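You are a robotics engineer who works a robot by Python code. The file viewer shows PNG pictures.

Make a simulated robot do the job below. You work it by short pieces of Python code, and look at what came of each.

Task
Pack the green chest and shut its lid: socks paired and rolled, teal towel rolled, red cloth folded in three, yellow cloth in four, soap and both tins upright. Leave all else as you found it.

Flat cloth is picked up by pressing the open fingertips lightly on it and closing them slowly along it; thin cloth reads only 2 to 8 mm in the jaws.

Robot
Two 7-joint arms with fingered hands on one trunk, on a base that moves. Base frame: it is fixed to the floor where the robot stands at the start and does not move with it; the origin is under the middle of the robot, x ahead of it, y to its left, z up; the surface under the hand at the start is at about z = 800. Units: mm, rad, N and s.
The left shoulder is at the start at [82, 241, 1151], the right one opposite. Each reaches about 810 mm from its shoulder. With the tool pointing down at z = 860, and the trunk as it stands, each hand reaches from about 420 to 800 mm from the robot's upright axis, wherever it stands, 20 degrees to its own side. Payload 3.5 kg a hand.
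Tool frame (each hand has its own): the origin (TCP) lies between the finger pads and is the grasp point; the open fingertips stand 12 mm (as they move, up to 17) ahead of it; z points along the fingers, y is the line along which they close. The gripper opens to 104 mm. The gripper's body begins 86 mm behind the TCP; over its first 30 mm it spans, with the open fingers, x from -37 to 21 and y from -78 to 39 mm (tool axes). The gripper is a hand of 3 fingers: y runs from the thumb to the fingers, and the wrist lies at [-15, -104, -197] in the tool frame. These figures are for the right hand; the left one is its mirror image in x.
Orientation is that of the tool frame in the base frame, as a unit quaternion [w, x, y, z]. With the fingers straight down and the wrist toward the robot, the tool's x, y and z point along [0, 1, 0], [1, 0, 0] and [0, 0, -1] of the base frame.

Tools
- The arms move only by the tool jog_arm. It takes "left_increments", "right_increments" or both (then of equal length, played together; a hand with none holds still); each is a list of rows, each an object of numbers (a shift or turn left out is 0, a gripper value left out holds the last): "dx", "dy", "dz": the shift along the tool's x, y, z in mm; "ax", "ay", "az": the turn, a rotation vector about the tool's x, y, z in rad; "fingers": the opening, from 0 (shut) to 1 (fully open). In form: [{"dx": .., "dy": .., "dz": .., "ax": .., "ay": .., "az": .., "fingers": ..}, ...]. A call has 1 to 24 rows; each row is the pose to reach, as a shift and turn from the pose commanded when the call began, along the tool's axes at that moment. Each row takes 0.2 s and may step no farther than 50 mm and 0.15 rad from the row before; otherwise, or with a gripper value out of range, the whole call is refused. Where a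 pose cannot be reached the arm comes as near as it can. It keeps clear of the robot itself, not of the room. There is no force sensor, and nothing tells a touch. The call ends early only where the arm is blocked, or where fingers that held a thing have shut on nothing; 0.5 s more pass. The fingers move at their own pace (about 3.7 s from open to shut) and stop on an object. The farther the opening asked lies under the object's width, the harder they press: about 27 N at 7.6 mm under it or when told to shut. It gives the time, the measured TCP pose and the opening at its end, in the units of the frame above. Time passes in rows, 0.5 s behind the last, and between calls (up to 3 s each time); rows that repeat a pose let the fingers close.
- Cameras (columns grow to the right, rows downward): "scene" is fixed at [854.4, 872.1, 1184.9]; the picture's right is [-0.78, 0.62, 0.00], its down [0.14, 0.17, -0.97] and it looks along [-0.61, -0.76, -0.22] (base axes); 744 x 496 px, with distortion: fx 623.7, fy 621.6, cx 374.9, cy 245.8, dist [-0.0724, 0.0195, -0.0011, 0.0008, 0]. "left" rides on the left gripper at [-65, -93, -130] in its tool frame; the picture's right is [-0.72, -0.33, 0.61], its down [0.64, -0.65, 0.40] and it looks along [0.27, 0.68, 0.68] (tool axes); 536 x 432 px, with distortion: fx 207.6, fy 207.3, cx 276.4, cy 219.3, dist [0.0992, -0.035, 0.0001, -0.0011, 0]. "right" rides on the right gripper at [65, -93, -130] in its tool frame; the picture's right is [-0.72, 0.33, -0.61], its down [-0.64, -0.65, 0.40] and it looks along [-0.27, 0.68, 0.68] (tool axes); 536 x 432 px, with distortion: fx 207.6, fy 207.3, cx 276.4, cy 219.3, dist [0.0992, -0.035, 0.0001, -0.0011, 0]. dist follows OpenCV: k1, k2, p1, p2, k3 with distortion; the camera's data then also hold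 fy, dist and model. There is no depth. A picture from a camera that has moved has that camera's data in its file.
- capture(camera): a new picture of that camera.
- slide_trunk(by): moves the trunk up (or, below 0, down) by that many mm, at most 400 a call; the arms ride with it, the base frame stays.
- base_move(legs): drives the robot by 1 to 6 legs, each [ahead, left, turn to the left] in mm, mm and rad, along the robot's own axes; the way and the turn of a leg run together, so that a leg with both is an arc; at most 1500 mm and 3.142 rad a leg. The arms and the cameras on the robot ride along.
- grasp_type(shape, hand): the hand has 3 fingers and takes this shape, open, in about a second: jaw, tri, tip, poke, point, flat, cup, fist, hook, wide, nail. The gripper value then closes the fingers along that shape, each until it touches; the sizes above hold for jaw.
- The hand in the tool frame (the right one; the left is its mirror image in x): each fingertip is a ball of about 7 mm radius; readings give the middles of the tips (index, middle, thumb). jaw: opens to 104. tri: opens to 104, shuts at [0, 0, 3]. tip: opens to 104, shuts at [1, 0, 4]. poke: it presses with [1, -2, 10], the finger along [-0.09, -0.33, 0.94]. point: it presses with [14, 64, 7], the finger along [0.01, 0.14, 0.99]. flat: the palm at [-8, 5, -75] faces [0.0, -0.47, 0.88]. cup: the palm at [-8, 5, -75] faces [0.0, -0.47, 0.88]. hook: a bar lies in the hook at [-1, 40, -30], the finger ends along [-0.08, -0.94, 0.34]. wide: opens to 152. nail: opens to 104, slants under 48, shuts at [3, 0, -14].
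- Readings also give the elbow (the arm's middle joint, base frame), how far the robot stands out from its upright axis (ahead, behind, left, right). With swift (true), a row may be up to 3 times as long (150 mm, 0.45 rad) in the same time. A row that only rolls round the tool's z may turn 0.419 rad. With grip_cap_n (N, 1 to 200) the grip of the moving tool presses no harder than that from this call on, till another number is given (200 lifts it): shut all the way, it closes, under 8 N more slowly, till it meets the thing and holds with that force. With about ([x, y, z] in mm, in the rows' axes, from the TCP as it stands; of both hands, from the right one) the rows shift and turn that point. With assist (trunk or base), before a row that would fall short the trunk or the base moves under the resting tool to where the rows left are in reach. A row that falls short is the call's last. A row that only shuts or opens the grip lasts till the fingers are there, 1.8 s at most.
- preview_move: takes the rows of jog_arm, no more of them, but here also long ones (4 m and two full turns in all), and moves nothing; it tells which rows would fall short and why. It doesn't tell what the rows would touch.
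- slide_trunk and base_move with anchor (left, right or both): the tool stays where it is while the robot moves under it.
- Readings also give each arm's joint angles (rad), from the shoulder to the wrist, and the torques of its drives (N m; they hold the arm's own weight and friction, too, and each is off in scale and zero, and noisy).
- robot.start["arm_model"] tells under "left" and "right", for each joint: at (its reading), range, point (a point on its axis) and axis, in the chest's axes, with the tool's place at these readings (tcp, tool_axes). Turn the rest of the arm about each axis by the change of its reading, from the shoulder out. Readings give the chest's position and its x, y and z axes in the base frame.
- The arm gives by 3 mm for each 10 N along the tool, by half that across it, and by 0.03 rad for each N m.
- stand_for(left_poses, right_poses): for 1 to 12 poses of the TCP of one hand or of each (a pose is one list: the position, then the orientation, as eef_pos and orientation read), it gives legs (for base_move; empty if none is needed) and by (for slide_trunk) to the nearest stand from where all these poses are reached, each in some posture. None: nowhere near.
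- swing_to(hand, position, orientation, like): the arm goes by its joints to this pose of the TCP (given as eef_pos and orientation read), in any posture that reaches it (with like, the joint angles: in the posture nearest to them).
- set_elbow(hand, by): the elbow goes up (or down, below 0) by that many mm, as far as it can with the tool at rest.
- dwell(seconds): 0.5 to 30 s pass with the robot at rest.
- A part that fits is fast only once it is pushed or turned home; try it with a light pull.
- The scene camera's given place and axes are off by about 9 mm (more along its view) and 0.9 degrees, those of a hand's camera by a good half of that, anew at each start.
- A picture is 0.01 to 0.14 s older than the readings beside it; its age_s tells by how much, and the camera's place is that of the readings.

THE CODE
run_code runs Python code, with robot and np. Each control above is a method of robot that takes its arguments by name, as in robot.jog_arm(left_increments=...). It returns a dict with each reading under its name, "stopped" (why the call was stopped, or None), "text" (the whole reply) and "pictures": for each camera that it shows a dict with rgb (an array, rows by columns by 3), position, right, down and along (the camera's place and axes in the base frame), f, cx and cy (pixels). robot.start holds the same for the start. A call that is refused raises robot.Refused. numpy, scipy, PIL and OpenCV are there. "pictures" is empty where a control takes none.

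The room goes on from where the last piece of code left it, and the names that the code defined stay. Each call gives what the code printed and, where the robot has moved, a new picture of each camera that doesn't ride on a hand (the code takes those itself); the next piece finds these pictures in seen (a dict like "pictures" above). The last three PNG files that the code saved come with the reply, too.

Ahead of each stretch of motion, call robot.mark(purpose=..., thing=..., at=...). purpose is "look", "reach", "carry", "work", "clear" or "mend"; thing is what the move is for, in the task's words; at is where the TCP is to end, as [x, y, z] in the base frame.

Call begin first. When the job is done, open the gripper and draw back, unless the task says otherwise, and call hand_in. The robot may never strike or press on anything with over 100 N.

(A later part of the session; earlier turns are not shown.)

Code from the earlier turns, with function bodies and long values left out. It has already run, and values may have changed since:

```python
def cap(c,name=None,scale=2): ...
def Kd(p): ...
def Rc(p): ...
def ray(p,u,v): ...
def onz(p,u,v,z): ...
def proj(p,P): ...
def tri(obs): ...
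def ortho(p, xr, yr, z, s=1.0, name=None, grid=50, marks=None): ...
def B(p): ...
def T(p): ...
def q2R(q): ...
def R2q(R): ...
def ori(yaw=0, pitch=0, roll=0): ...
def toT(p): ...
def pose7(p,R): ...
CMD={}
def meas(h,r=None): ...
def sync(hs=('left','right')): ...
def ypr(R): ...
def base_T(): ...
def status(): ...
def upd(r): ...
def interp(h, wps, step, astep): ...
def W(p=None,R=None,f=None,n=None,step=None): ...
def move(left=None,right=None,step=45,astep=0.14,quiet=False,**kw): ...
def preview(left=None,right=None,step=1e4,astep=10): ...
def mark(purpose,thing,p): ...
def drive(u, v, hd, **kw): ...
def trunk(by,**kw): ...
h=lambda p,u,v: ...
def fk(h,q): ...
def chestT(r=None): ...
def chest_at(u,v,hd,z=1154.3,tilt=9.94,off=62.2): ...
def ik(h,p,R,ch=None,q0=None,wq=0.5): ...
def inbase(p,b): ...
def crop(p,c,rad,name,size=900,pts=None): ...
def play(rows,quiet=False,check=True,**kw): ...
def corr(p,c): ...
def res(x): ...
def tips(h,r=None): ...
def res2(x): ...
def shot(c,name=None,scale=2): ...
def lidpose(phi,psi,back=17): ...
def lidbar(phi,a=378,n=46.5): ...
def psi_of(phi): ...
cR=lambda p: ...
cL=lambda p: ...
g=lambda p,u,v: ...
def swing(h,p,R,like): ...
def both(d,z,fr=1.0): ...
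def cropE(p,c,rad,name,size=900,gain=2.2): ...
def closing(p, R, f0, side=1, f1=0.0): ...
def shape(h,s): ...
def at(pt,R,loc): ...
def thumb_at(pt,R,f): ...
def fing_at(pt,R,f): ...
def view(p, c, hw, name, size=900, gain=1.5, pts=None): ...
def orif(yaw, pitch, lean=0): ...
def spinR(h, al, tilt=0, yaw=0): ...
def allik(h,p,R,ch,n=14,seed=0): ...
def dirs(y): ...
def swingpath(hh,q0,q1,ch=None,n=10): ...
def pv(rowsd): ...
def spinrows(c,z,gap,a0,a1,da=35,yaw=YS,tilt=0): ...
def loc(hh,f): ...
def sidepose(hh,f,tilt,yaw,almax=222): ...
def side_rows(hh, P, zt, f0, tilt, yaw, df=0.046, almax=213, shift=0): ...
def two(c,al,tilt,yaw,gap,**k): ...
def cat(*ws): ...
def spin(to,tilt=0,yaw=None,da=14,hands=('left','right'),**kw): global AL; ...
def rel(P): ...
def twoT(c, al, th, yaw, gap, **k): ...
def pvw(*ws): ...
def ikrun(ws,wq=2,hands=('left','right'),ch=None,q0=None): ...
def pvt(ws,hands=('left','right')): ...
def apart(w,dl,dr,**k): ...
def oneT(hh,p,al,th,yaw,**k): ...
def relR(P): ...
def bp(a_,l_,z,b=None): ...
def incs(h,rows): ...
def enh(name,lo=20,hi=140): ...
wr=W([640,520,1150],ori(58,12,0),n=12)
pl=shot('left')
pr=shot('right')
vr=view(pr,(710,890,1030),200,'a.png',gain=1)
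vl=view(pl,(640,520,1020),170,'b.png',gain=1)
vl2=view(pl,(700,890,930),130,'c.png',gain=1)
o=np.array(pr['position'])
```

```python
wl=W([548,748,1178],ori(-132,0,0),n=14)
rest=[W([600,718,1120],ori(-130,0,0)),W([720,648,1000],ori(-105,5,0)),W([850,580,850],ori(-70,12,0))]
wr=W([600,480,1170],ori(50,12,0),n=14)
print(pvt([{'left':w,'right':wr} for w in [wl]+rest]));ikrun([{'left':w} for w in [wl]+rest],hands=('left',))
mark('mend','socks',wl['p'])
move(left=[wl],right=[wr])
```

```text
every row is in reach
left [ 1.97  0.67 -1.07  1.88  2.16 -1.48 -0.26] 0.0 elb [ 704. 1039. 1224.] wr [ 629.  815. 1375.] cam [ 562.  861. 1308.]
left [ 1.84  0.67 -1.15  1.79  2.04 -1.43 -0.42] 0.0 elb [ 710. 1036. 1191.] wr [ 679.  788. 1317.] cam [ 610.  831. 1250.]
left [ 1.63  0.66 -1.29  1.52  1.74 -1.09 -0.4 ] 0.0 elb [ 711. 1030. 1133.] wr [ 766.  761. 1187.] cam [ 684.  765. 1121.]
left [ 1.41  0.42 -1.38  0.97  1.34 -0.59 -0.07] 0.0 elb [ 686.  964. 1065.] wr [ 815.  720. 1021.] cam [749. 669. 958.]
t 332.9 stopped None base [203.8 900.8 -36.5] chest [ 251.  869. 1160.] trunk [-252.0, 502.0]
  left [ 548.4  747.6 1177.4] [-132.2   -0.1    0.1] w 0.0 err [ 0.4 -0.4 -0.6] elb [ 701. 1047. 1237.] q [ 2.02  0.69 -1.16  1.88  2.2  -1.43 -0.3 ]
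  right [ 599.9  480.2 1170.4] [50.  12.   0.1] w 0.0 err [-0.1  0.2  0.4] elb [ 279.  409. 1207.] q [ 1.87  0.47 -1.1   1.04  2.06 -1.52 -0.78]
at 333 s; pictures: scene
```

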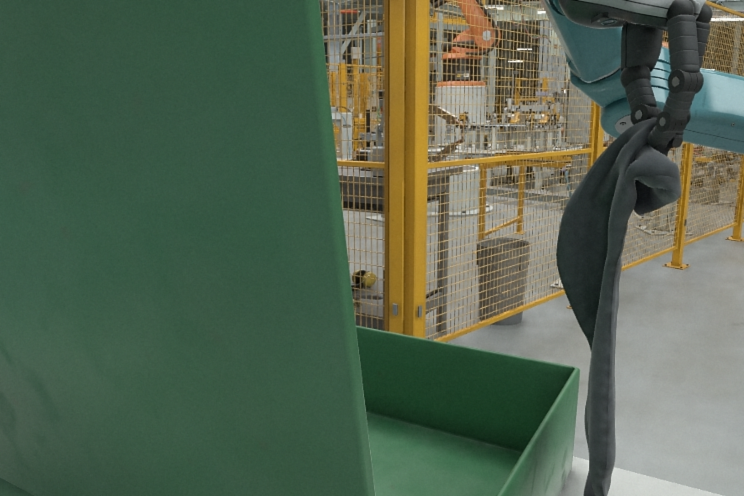

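```python
pl=shot('left','l0.png'); pr=shot('right','r0.png')
vr=view(pr,(530,745,990),210,'a.png',gain=1);enh('a.png',30,170)
print(np.round(pr['position']),np.round(pl['position']))
```

```text
[ 473.  430. 1285.] [ 566.  860. 1300.]
at 335 s; pictures: l0.png, r0.png, a.png
```

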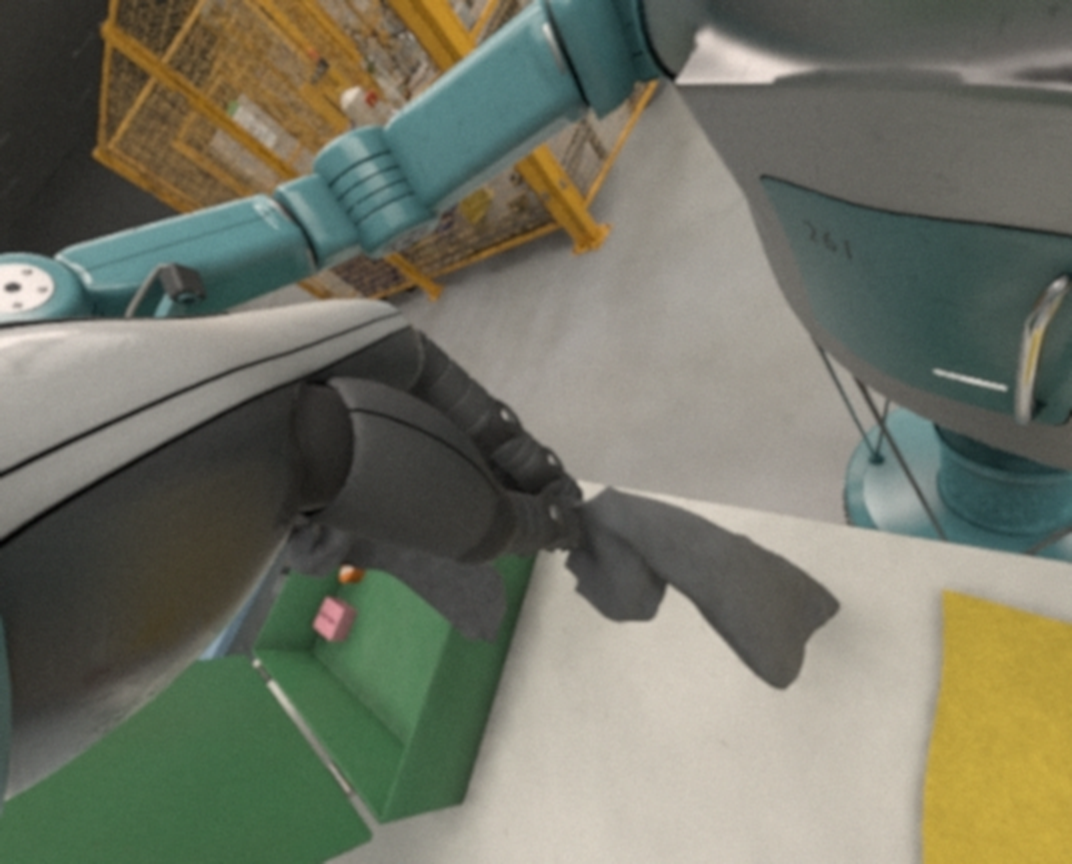

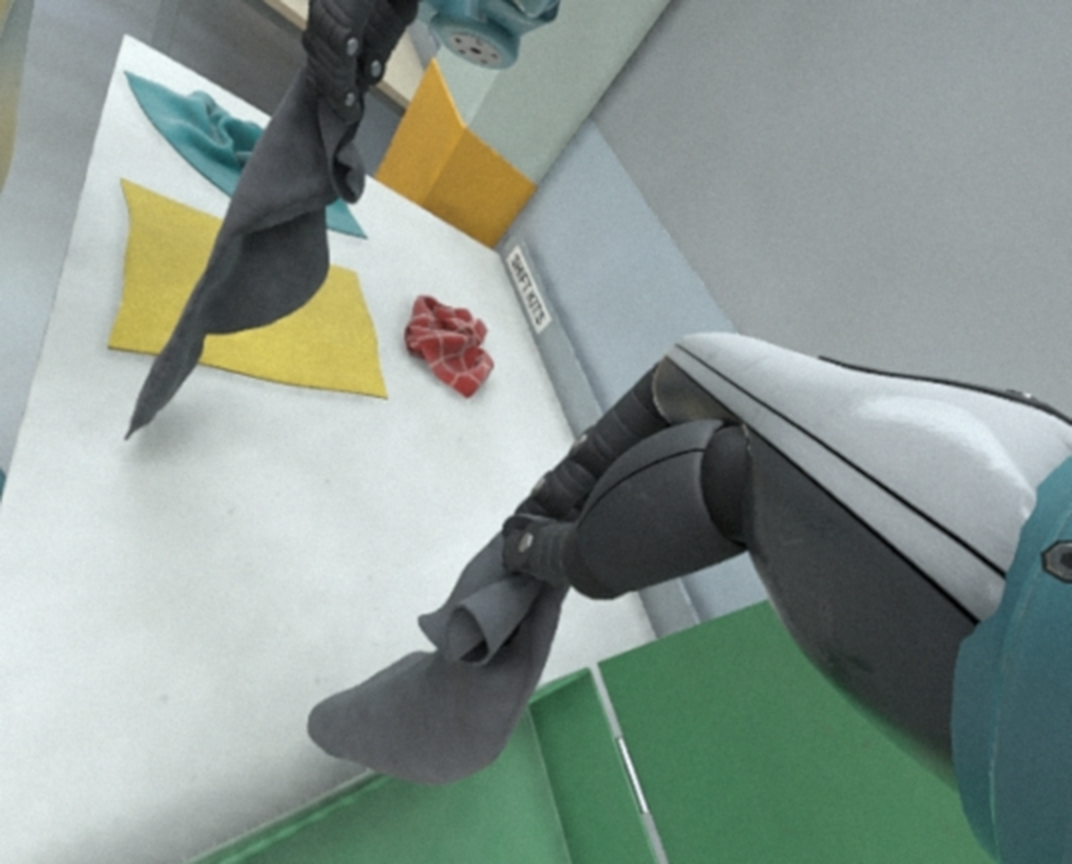

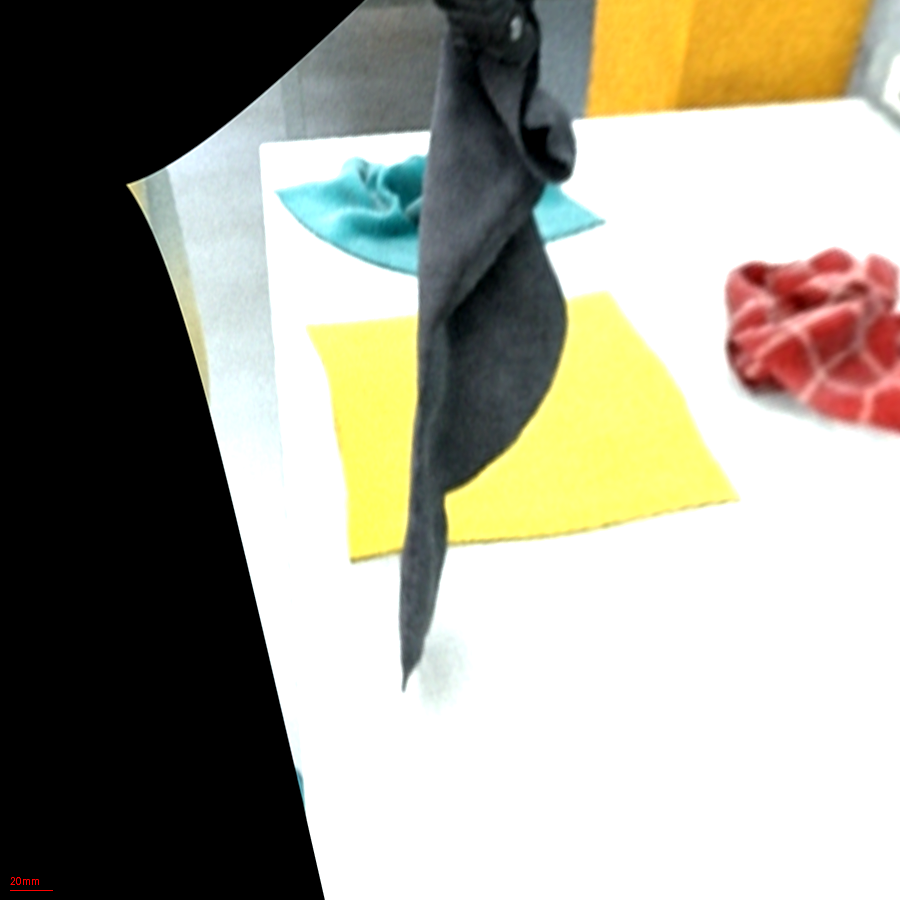

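```python
ws=[W([560,770,1180],ori(-85,0,0)),W([550,760,1180],ori(-35,0,0)),W([530,750,1178],ori(12,0,-8))]
rest=[W([580,715,1120],ori(10,0,-8)),W([690,640,1010],ori(-5,5,-12)),W([860,600,860],ori(-40,12,-10))]
wr={'p':CMD['right'][0],'R':CMD['right'][1]}
print(pvt([{'left':w,'right':wr} for w in ws+rest]));ikrun([{'left':w} for w in ws+rest],hands=('left',))
```

```text
every row is in reach
left [ 2.21  0.84 -1.23  2.17  1.87 -1.39  0.63] 0.0 elb [ 687. 1102. 1266.] wr [ 566.  875. 1377.] cam [ 487.  857. 1310.]
left [ 2.5   0.58 -1.44  2.19  1.76 -1.69  1.65] 0.0 elb [ 647. 1049. 1344.] wr [ 473.  832. 1377.] cam [ 437.  760. 1310.]
left [ 2.7   0.29 -1.64  2.04  2.   -1.83  2.5 ] 0.0 elb [ 583.  995. 1398.] wr [ 419.  770. 1371.] cam [ 449.  685. 1316.]
left [ 2.55  0.29 -1.78  2.04  1.77 -1.71  2.45] 0.0 elb [ 613.  973. 1367.] wr [ 470.  739. 1313.] cam [ 496.  653. 1258.]
left [ 2.27  0.31 -2.07  1.91  1.21 -1.33  2.25] 0.0 elb [ 660.  951. 1295.] wr [ 575.  706. 1190.] cam [ 582.  613. 1142.]
left [ 1.88  0.35 -2.37  1.21  0.82 -0.33  1.69] 0.1 elb [ 693.  946. 1178.] wr [ 783.  729. 1026.] cam [741. 645. 977.]
at 338 s; pictures: scene
```

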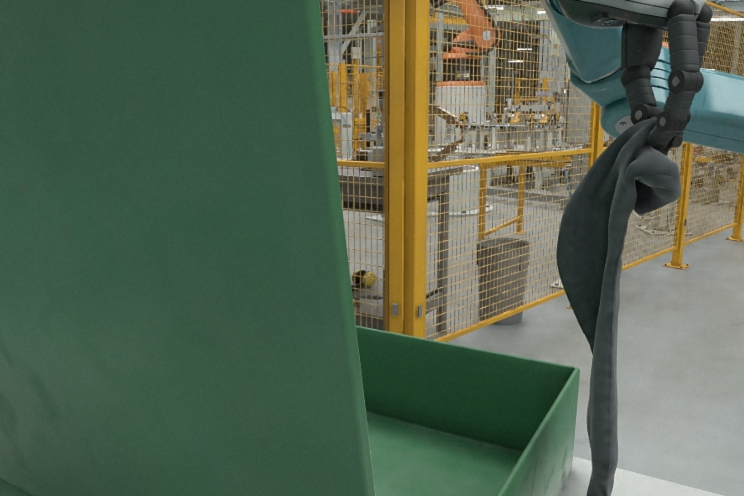

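```python
mark('mend','socks',ws[-1]['p'])
move(left=ws,astep=0.145)
```

```text
t 341.8 stopped None base [203.8 900.8 -36.5] chest [ 251.  868. 1157.] trunk [-252.0, 502.0]
  left [ 529.9  749.7 1178.2] [12.1  0.2 -8. ] w 0.0 err [-0.1 -0.3  0.2] elb [ 580.  995. 1398.] q [ 2.71  0.29 -1.64  2.03  2.01 -1.83  2.49]
  right [ 599.6  480.1 1170.6] [50.1 12.   0.1] w 0.0 err [-0.4  0.1  0.6] elb [ 280.  408. 1206.] q [ 1.88  0.46 -1.09  1.04  2.06 -1.52 -0.78]
at 342 s; pictures: scene
```

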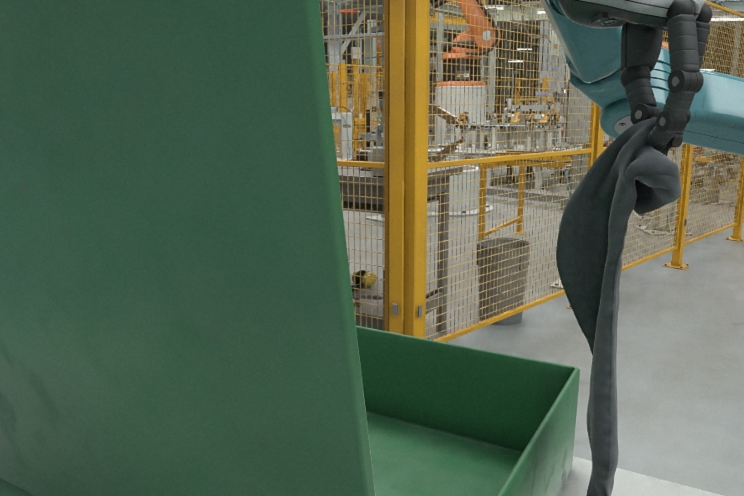

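```python
pl=shot('left','l0.png'); pr=shot('right','r0.png')
vr=view(pr,(540,745,990),210,'a.png',gain=1);enh('a.png',30,170)
print(np.round(pr['position']),np.round(pl['position']))
```

```text
[ 473.  430. 1285.] [ 444.  687. 1308.]
at 343 s; pictures: l0.png, r0.png, a.png
```

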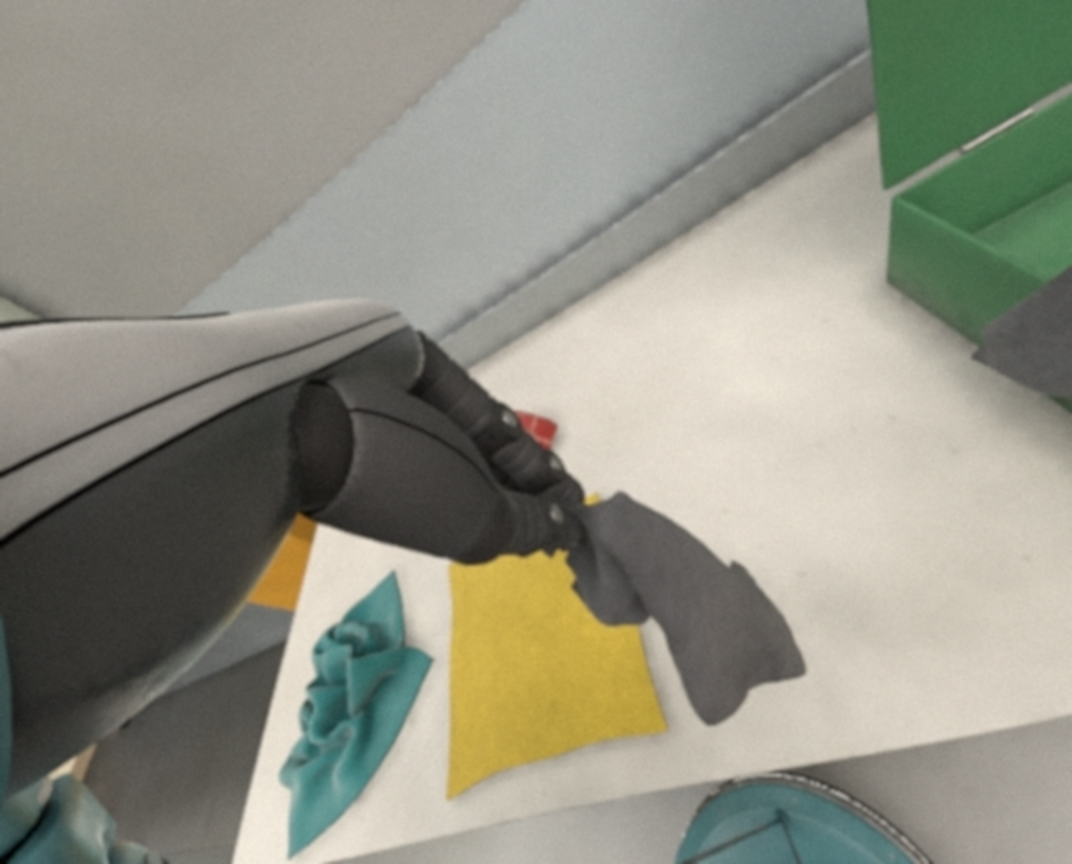

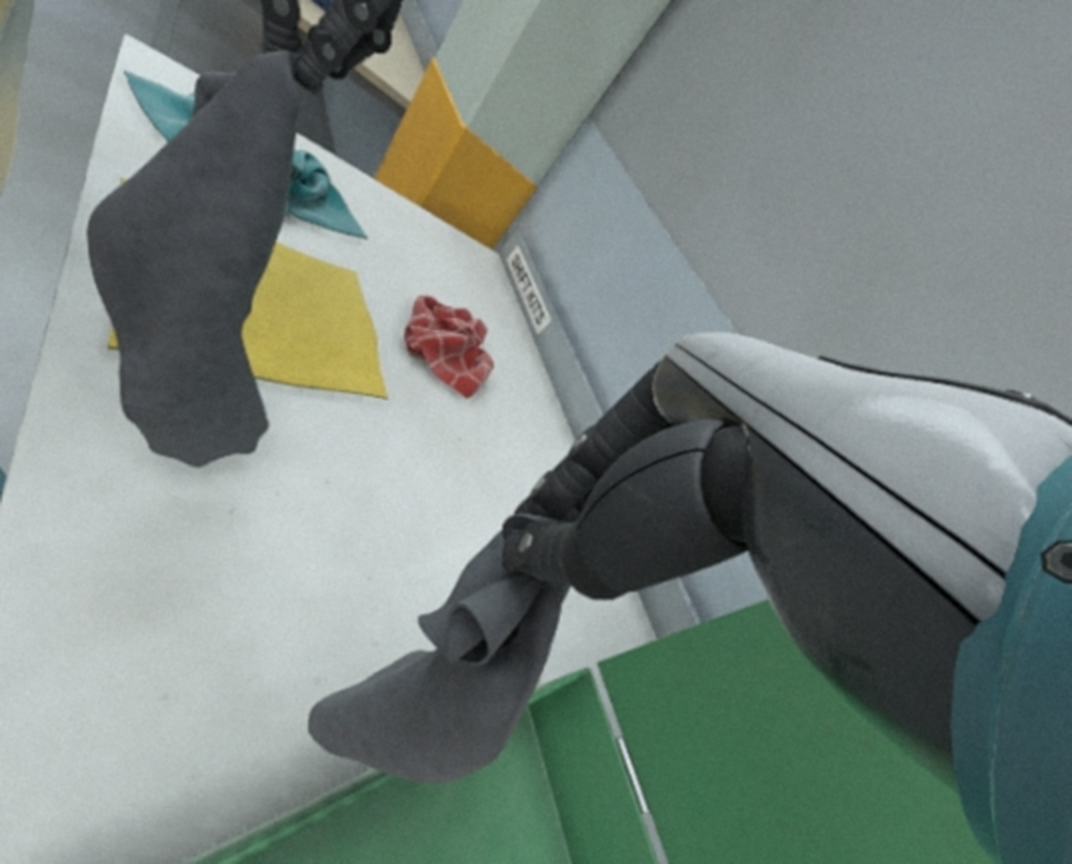

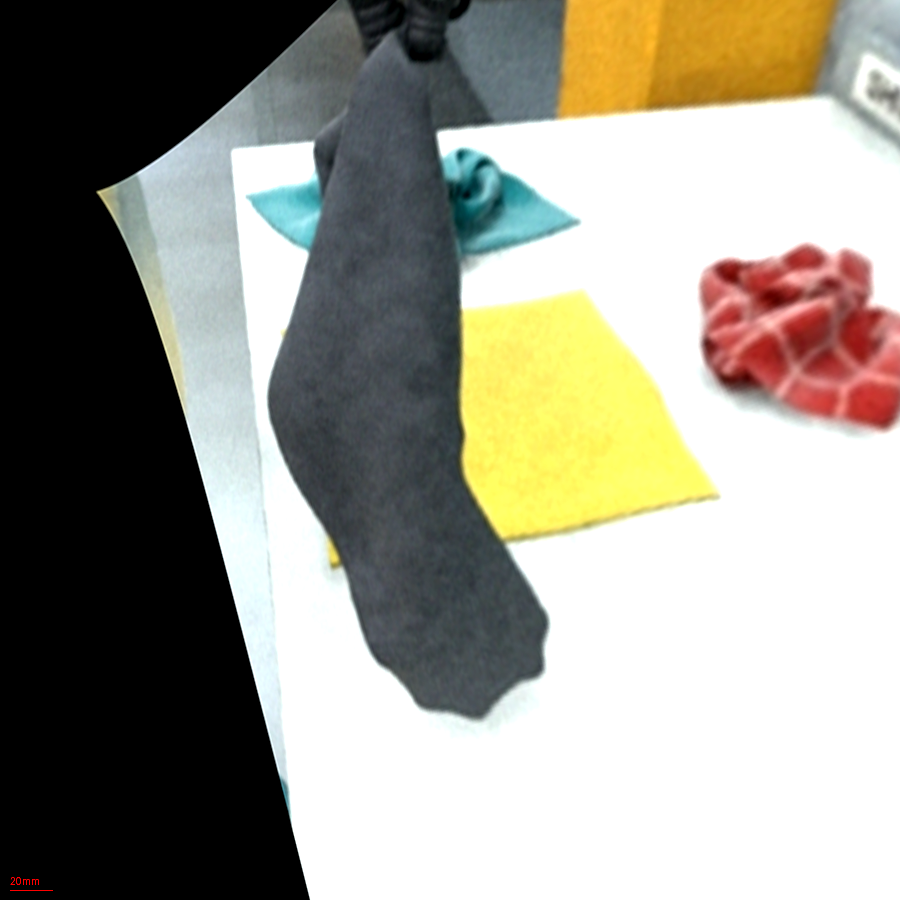

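```python
pl=shot('left','l0.png'); pr=shot('right','r0.png')
vr=view(pr,(540,745,990),210,'a.png',gain=1);enh('a.png',30,170)
```

```text
at 344 s; pictures: l0.png, r0.png, a.png
```

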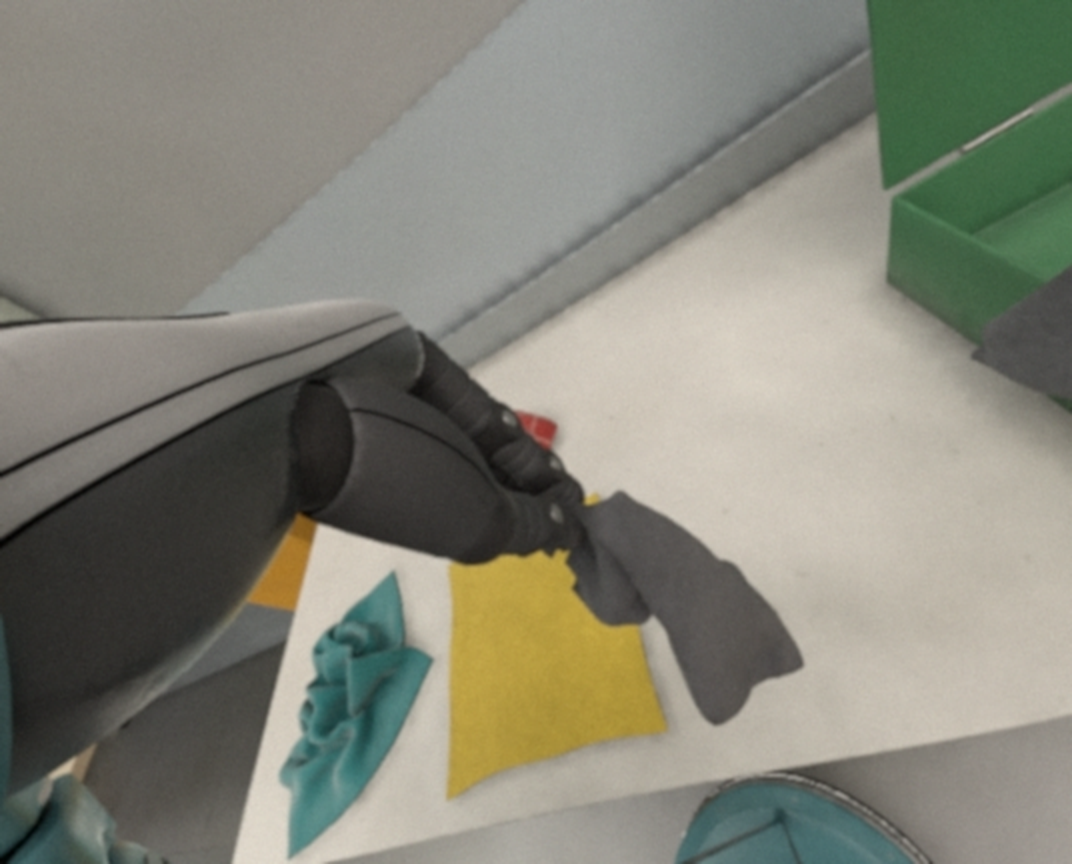

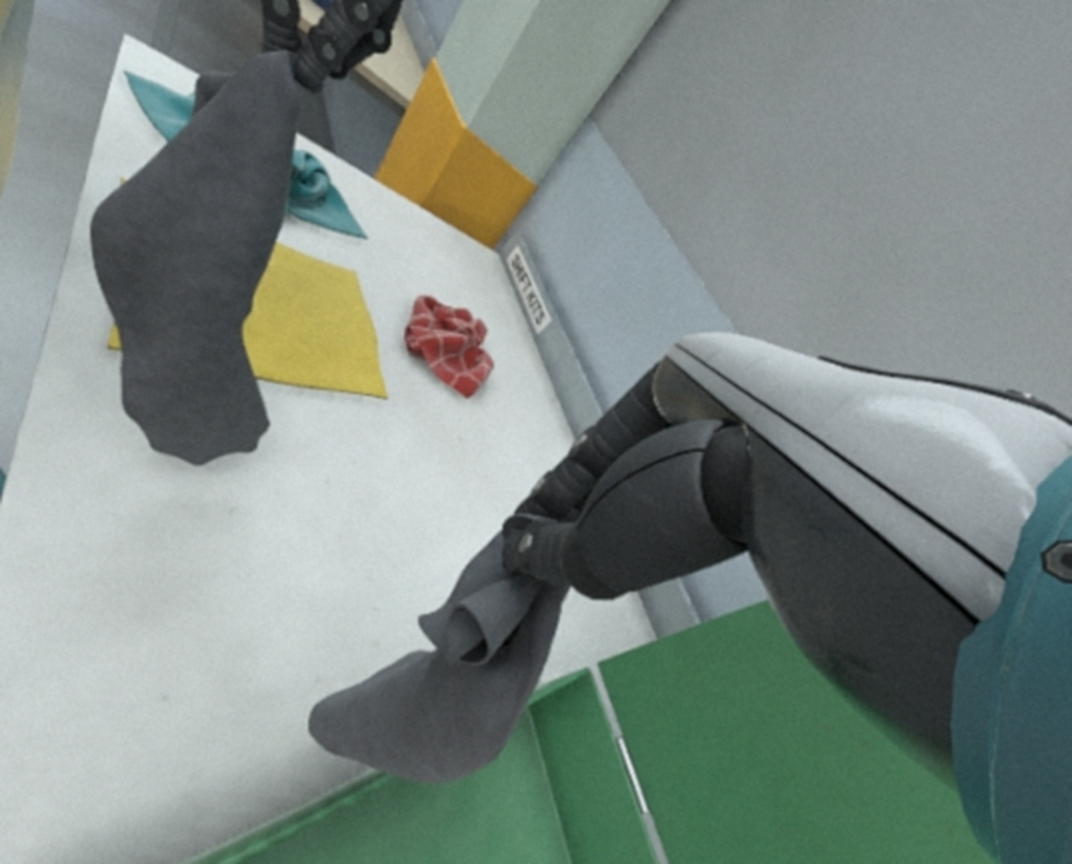

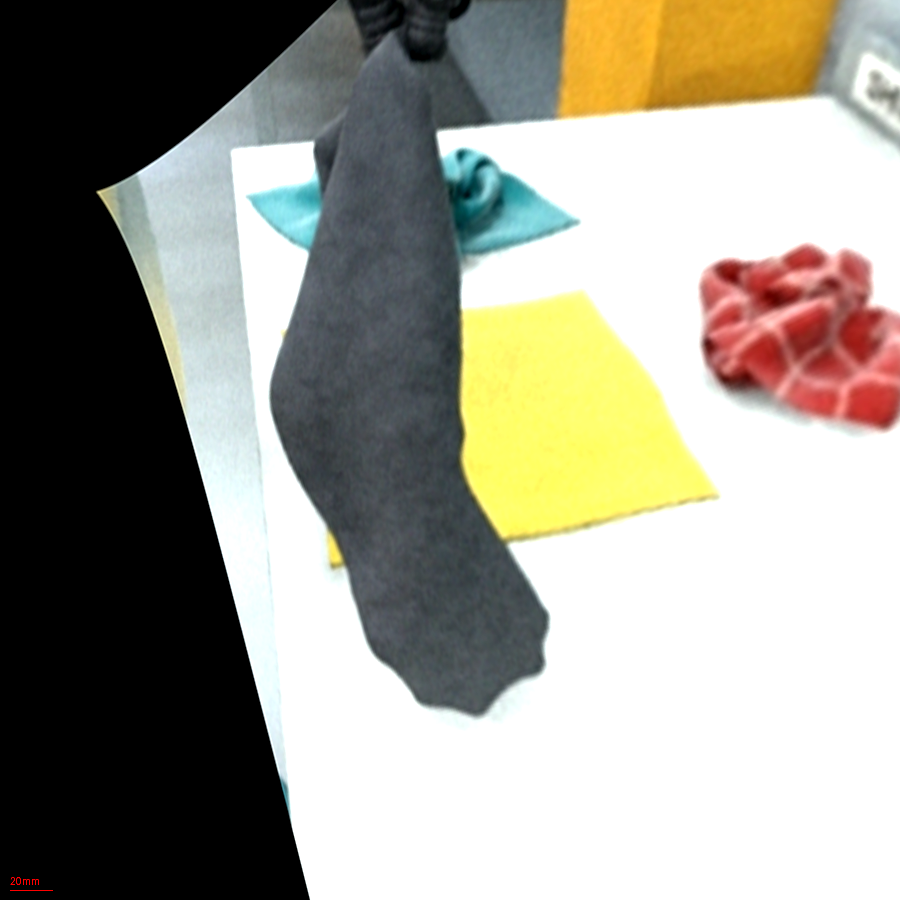

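```python
for a_,b_ in (((716,722),(92,228)),((802,663),(125,410)),((802,663),(155,455)),((735,565),(268,425)),((735,565),(255,452)),((802,663),(200,462))):
    X,e=tri([(pl,a_[0]/2,a_[1]/2),(pr,b_[0]/2,b_[1]/2)]);print(a_,b_,X.round(),e)
```

```text
(716, 722) (92, 228) [ 463.  750. 1022.] [array([0.3, 0.6]), array([0.7, 0.2])]
(802, 663) (125, 410) [494. 701. 903.] [array([0.5, 0.7]), array([1., 0.])]
(802, 663) (155, 455) [511. 705. 834.] [array([-2.6, -4.7]), array([-6. ,  0.1])]
(735, 565) (268, 425) [584. 717. 884.] [array([-1. , -1.8]), array([-2.1,  0.1])]
(735, 565) (255, 452) [594. 720. 832.] [array([1. , 1.5]), array([ 2. , -0.2])]
(802, 663) (200, 462) [527. 703. 831.] [array([ -6.1, -14.1]), array([-16.7,  -1. ])]
at 344 s; pictures: none, as the robot has not moved
```

```python
ws=[W([510,790,1172],ori(28,0,-8),n=5),W([530,772,1135],n=3),W([602,710,1045],ori(25,3,-10),n=5),W([700,655,945],ori(5,6,-12),n=5),W([815,612,855],ori(-25,10,-10),n=5),W([845,605,840],n=2)]
mark('mend','socks',ws[-1]['p'])
move(left=ws)
pl=shot('left','l0.png'); pr=shot('right','r0.png')
ortho(pr,(440,940),(430,930),804,1.8,'a.png')
```

```text
PREVIEW (N=25,k=2): left hand would fall short: row 3, 4, 5 (row 3: the arm would meet the robot's body; short by 14.0 mm and 0.07 rad; another posture of the arm reaches the last pose; with assist the robot looks for a place from which the rows are in reach)
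left fingertips at the last pose, as now bent (base frame): [[593.0, 849.0, 838.0], [595.0, 865.0, 835.0], [583.0, 857.0, 835.0]]
Traceback (most recent call last):
  File "code145", line 3, in <module>
    move(left=ws)
    ~~~~^^^^^^^^^
  File "code4", line 69, in move
    return play(rows,quiet,**kw)
  File "code17", line 12, in play
    print('PREVIEW (N=%d,k=%d):'%(N,k),t);raise RuntimeError('would fall short')
                                          ^^^^^^^^^^^^^^^^^^^^^^^^^^^^^^^^^^^^^^
RuntimeError: would fall short
at 344 s; pictures: scene
```

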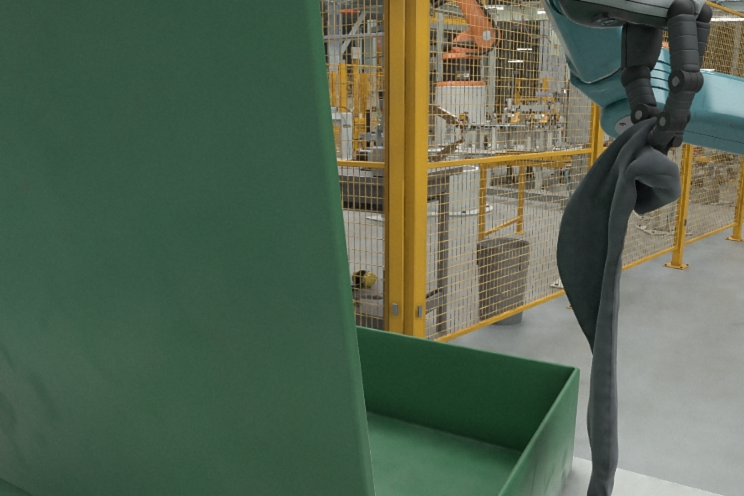

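```python
ws=[W([545,785,1170],ori(25,0,-8),n=4),W([563,765,1135],n=3),W([632,700,1045],ori(24,3,-10),n=5),W([730,645,945],ori(5,6,-12),n=5),W([842,605,858],ori(-25,12,-12),n=5),W([868,600,842],n=2)]
mark('mend','socks',ws[-1]['p'])
move(left=ws)
pl=shot('left','l0.png'); pr=shot('right','r0.png')
ortho(pr,(440,940),(430,930),804,1.8,'a.png')
```

```text
t 349.0 stopped None base [203.8 900.8 -36.5] chest [ 251.  868. 1158.] trunk [-252.0, 502.0]
  left [867.9 599.9 842.2] [-25.1  12.1 -11.7] w 0.0 err [-0.1 -0.1  0.2] elb [ 693.  944. 1142.] q [ 1.75  0.36 -2.16  1.19  0.72 -0.62  1.81]
  right [ 599.5  480.2 1170.4] [50. 12.  0.] w 0.0 err [-0.5  0.2  0.4] elb [ 279.  408. 1207.] q [ 1.88  0.47 -1.1   1.04  2.06 -1.52 -0.78]
at 349 s; pictures: scene, l0.png, r0.png, a.png
```

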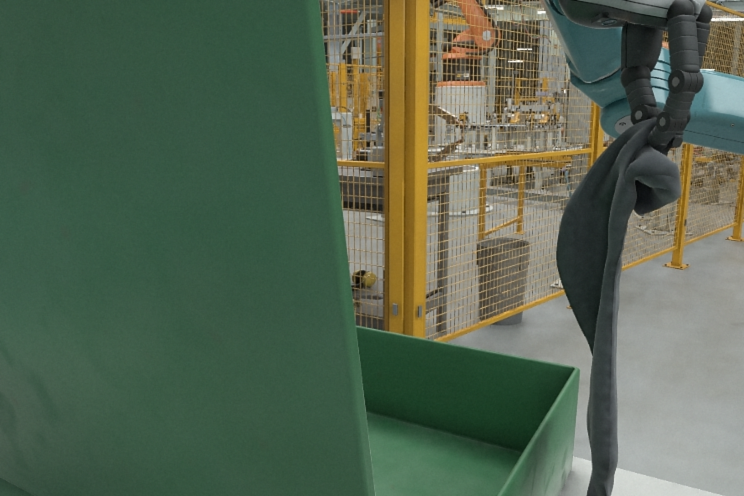

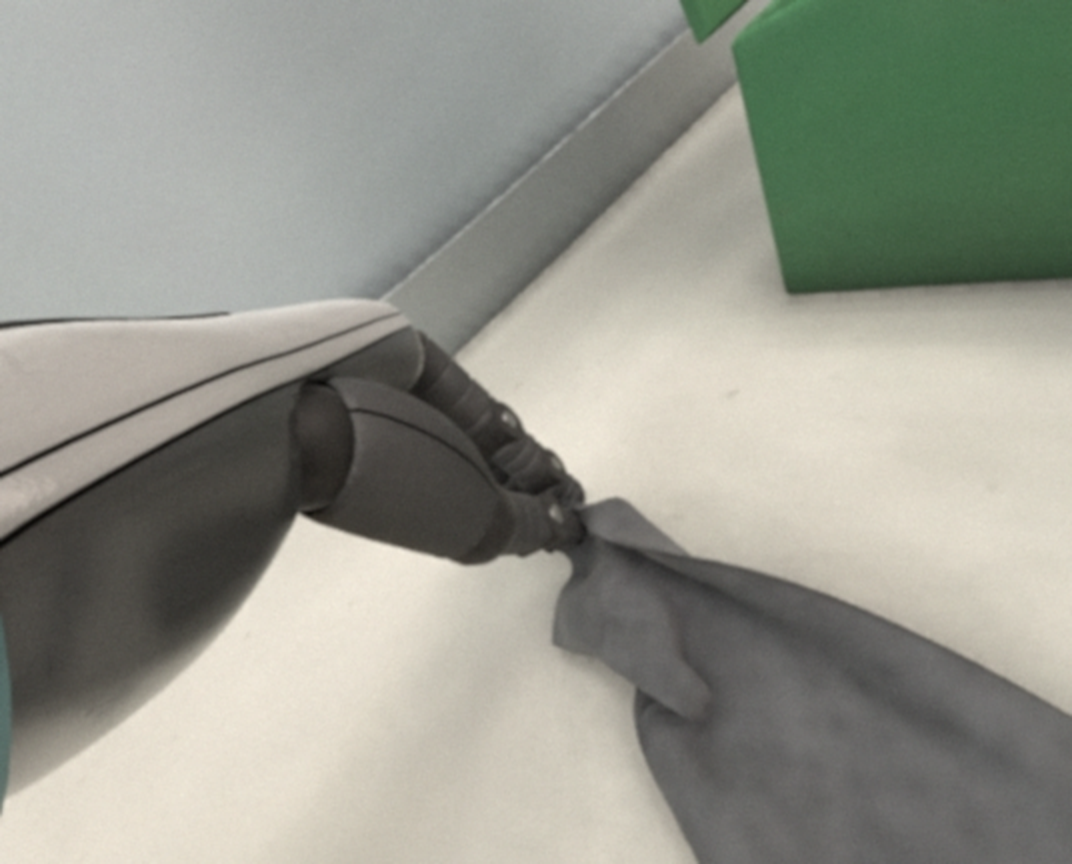

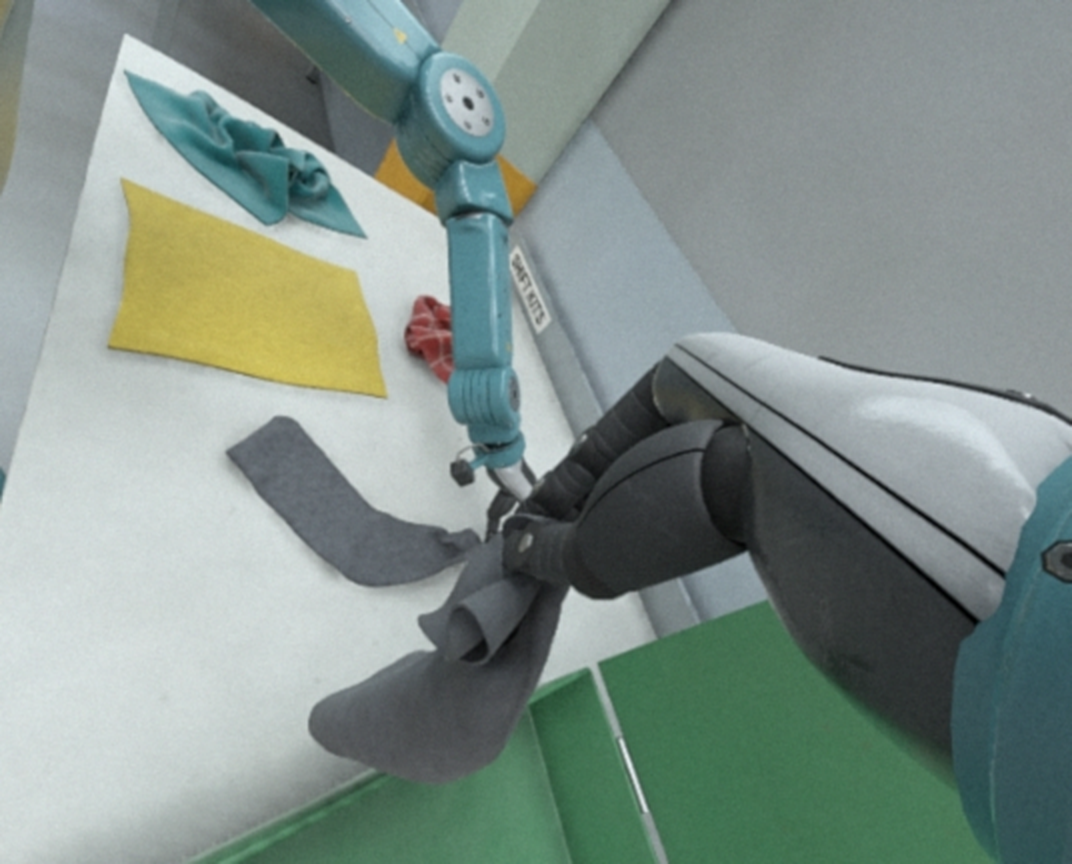

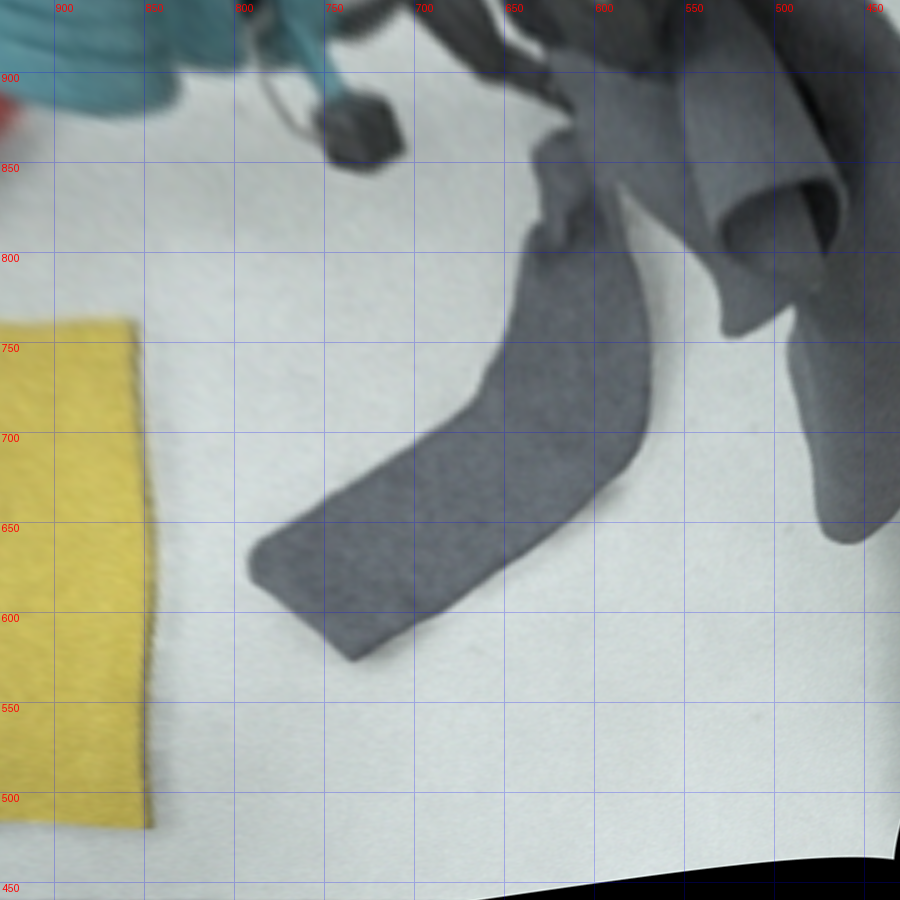

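```python
mark('clear','socks',[880,610,900])
move(left=[W([875,600,832],f=0.45,n=7),W([890,600,880],n=2)])
pl=shot('left','l0.png'); pr=shot('right','r0.png')
```

```text
t 351.3 stopped None base [203.8 900.8 -36.5] chest [ 251.  868. 1157.] trunk [-252.0, 502.0]
  left [889.8 599.9 880.6] [-25.1  12.1 -11.7] w 46.0 err [-0.2 -0.1  0.6] elb [ 696.  951. 1155.] q [ 1.79  0.39 -2.09  1.15  0.86 -0.62  1.61]
  right [ 599.7  480.1 1170.2] [50.1 12.   0.1] w 0.0 err [-0.3  0.1  0.2] elb [ 279.  408. 1206.] q [ 1.88  0.47 -1.1   1.04  2.06 -1.52 -0.78]
at 351 s; pictures: scene, l0.png, r0.png
```

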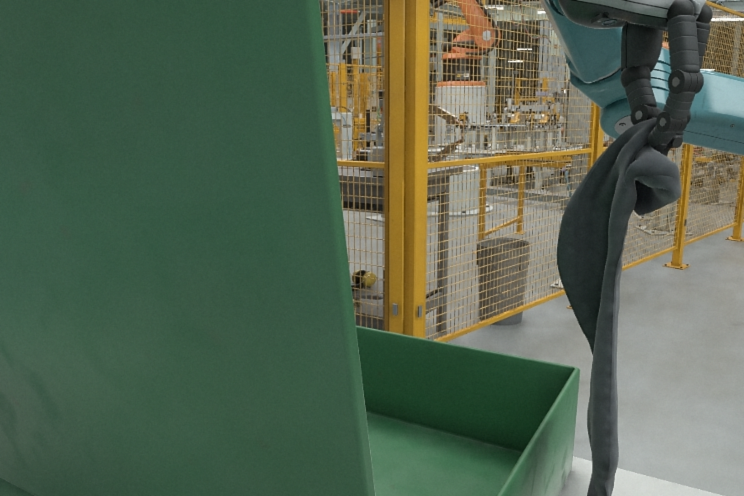

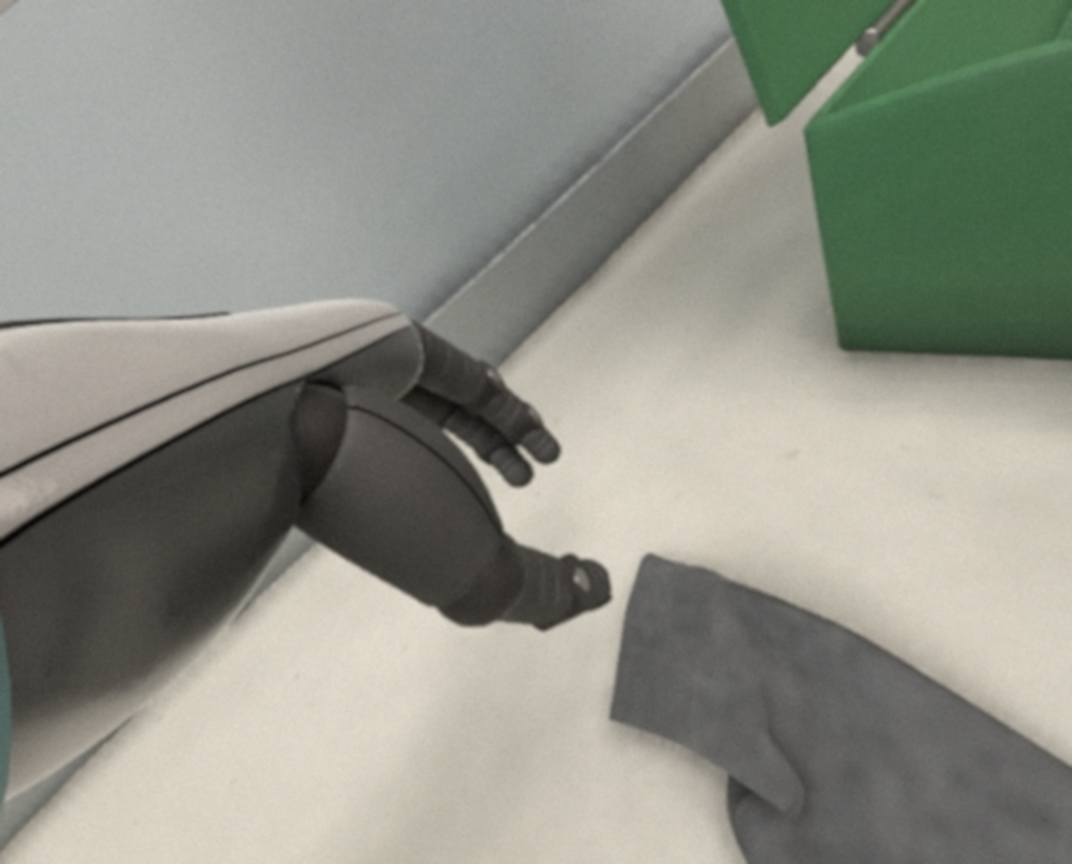

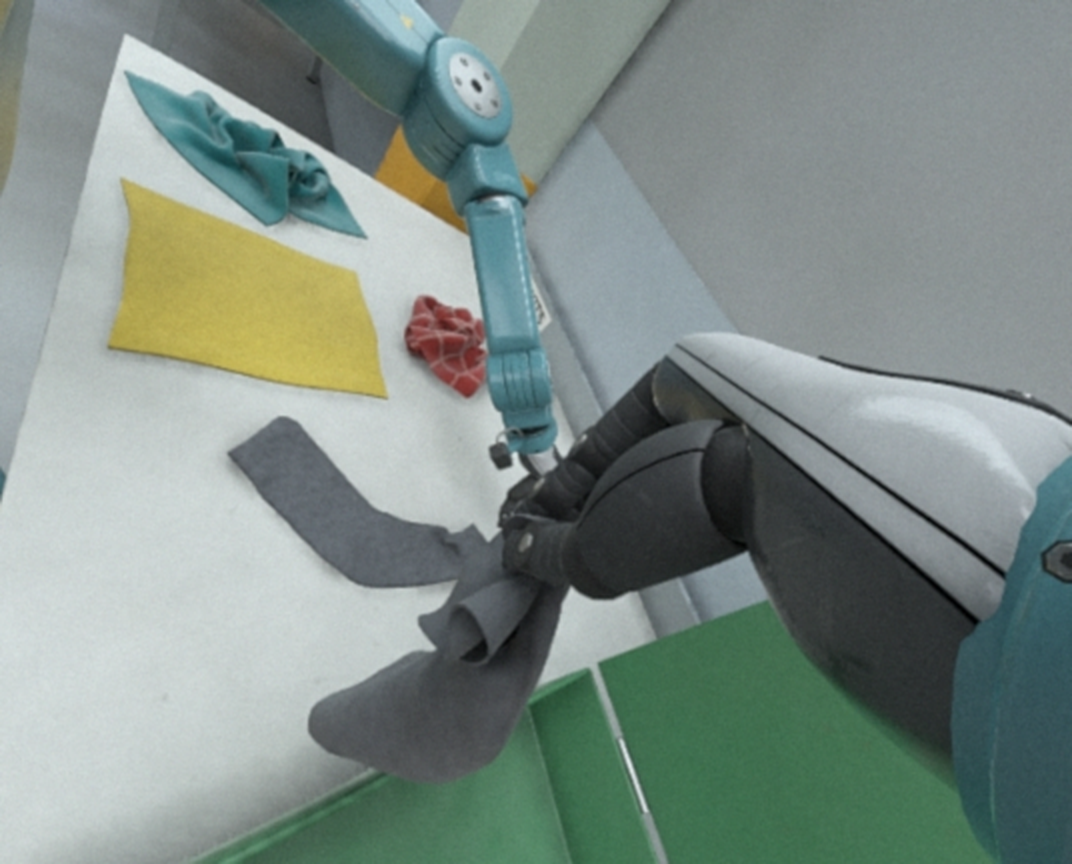

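```python
wl=[W([830,760,1000],ori(-60,15,-10),n=6),W([700,950,1010],ori(-115,35,0),n=8)]
print(pvt([{'left':w} for w in wl],('left',)));ikrun([{'left':w} for w in wl],hands=('left',))
wr=[W([590,640,1160],ori(58,8,0)),W([585,775,1135],ori(62,8,5)),W([610,735,1070],ori(60,8,5)),W([690,650,930],ori(45,10,5)),W([750,610,850],ori(25,12,5))]
print(pvt([{'right':w} for w in wr],('right',)));ikrun([{'right':w} for w in wr],hands=('right',))
```

```text
every row is in reach
left [ 1.94  1.14 -1.82  1.78  1.58 -0.57  0.29] 0.1 elb [ 686. 1171. 1178.] wr [ 797.  915. 1158.] cam [ 731.  848. 1110.]
left [ 2.16  1.71 -2.08  1.84  2.75 -1.22 -1.53] 0.1 elb [ 581. 1299. 1134.] wr [ 798. 1124. 1112.] cam [ 705. 1114. 1063.]
every row is in reach
right [ 1.89  0.36 -1.15  1.45  2.02 -1.35 -0.45] 0.0 elb [ 306.  427. 1208.] wr [ 533.  521. 1341.] cam [ 476.  581. 1276.]
right [ 1.89  0.13 -1.21  1.54  1.98 -1.2  -0.24] 0.0 elb [ 356.  476. 1208.] wr [ 552.  645. 1314.] cam [ 486.  702. 1256.]
right [ 1.76  0.19 -1.28  1.51  1.92 -1.16 -0.36] 0.0 elb [ 348.  460. 1167.] wr [ 573.  606. 1249.] cam [ 508.  666. 1191.]
right [ 1.52  0.19 -1.37  1.19  1.8  -0.95 -0.57] 0.0 elb [ 344.  464. 1094.] wr [ 616.  531. 1104.] cam [ 571.  606. 1047.]
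right [ 1.41  0.08 -1.43  0.9   1.67 -0.67 -0.45] 0.0 elb [ 359.  496. 1060.] wr [ 634.  520. 1019.] cam [620. 608. 963.]
at 351 s; pictures: scene
```

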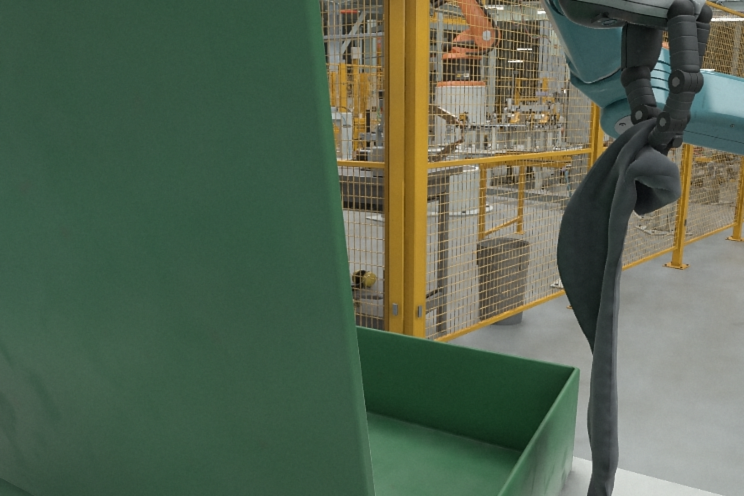

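```python
mark('mend','socks',[585,775,1135])
move(left=[W([830,740,960],ori(-50,15,-10),n=6),W([700,920,980],ori(-88,20,0),n=8)],right=[W(n=4),W([590,640,1160],ori(58,8,0),n=5),W([580,770,1135],ori(62,8,5),n=7)])
```

```text
t 354.9 stopped None base [203.8 900.8 -36.5] chest [ 251.  868. 1158.] trunk [-252.0, 502.0]
  left [699.9 919.8 980.6] [-88.1  19.9  -0.1] w 46.0 err [-0.1 -0.2  0.6] elb [ 550. 1315. 1113.] q [ 2.26  1.85 -2.09  2.25  2.02 -0.79 -0.7 ]
  right [ 580.   770.2 1135.5] [62.1  8.2  4.7] w 0.0 err [-0.   0.2  0.5] elb [ 350.  469. 1211.] q [ 1.9   0.16 -1.23  1.56  2.   -1.18 -0.24]
at 355 s; pictures: scene
```

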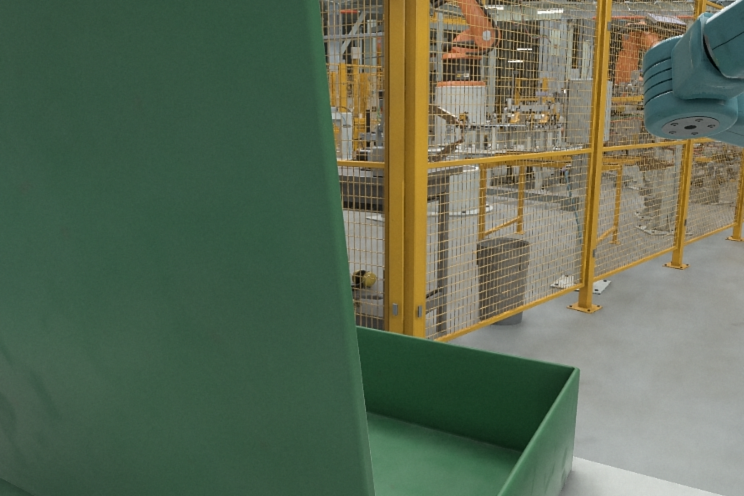

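```python
pl=shot('left','l0.png'); pr=shot('right','r0.png')
vl=view(pl,(590,770,940),190,'a.png',gain=1);enh('a.png',30,170)
print(np.round(pr['position']),np.round(pl['position']))
```

```text
[ 480.  696. 1262.] [ 634. 1050. 1063.]
at 356 s; pictures: l0.png, r0.png, a.png
```

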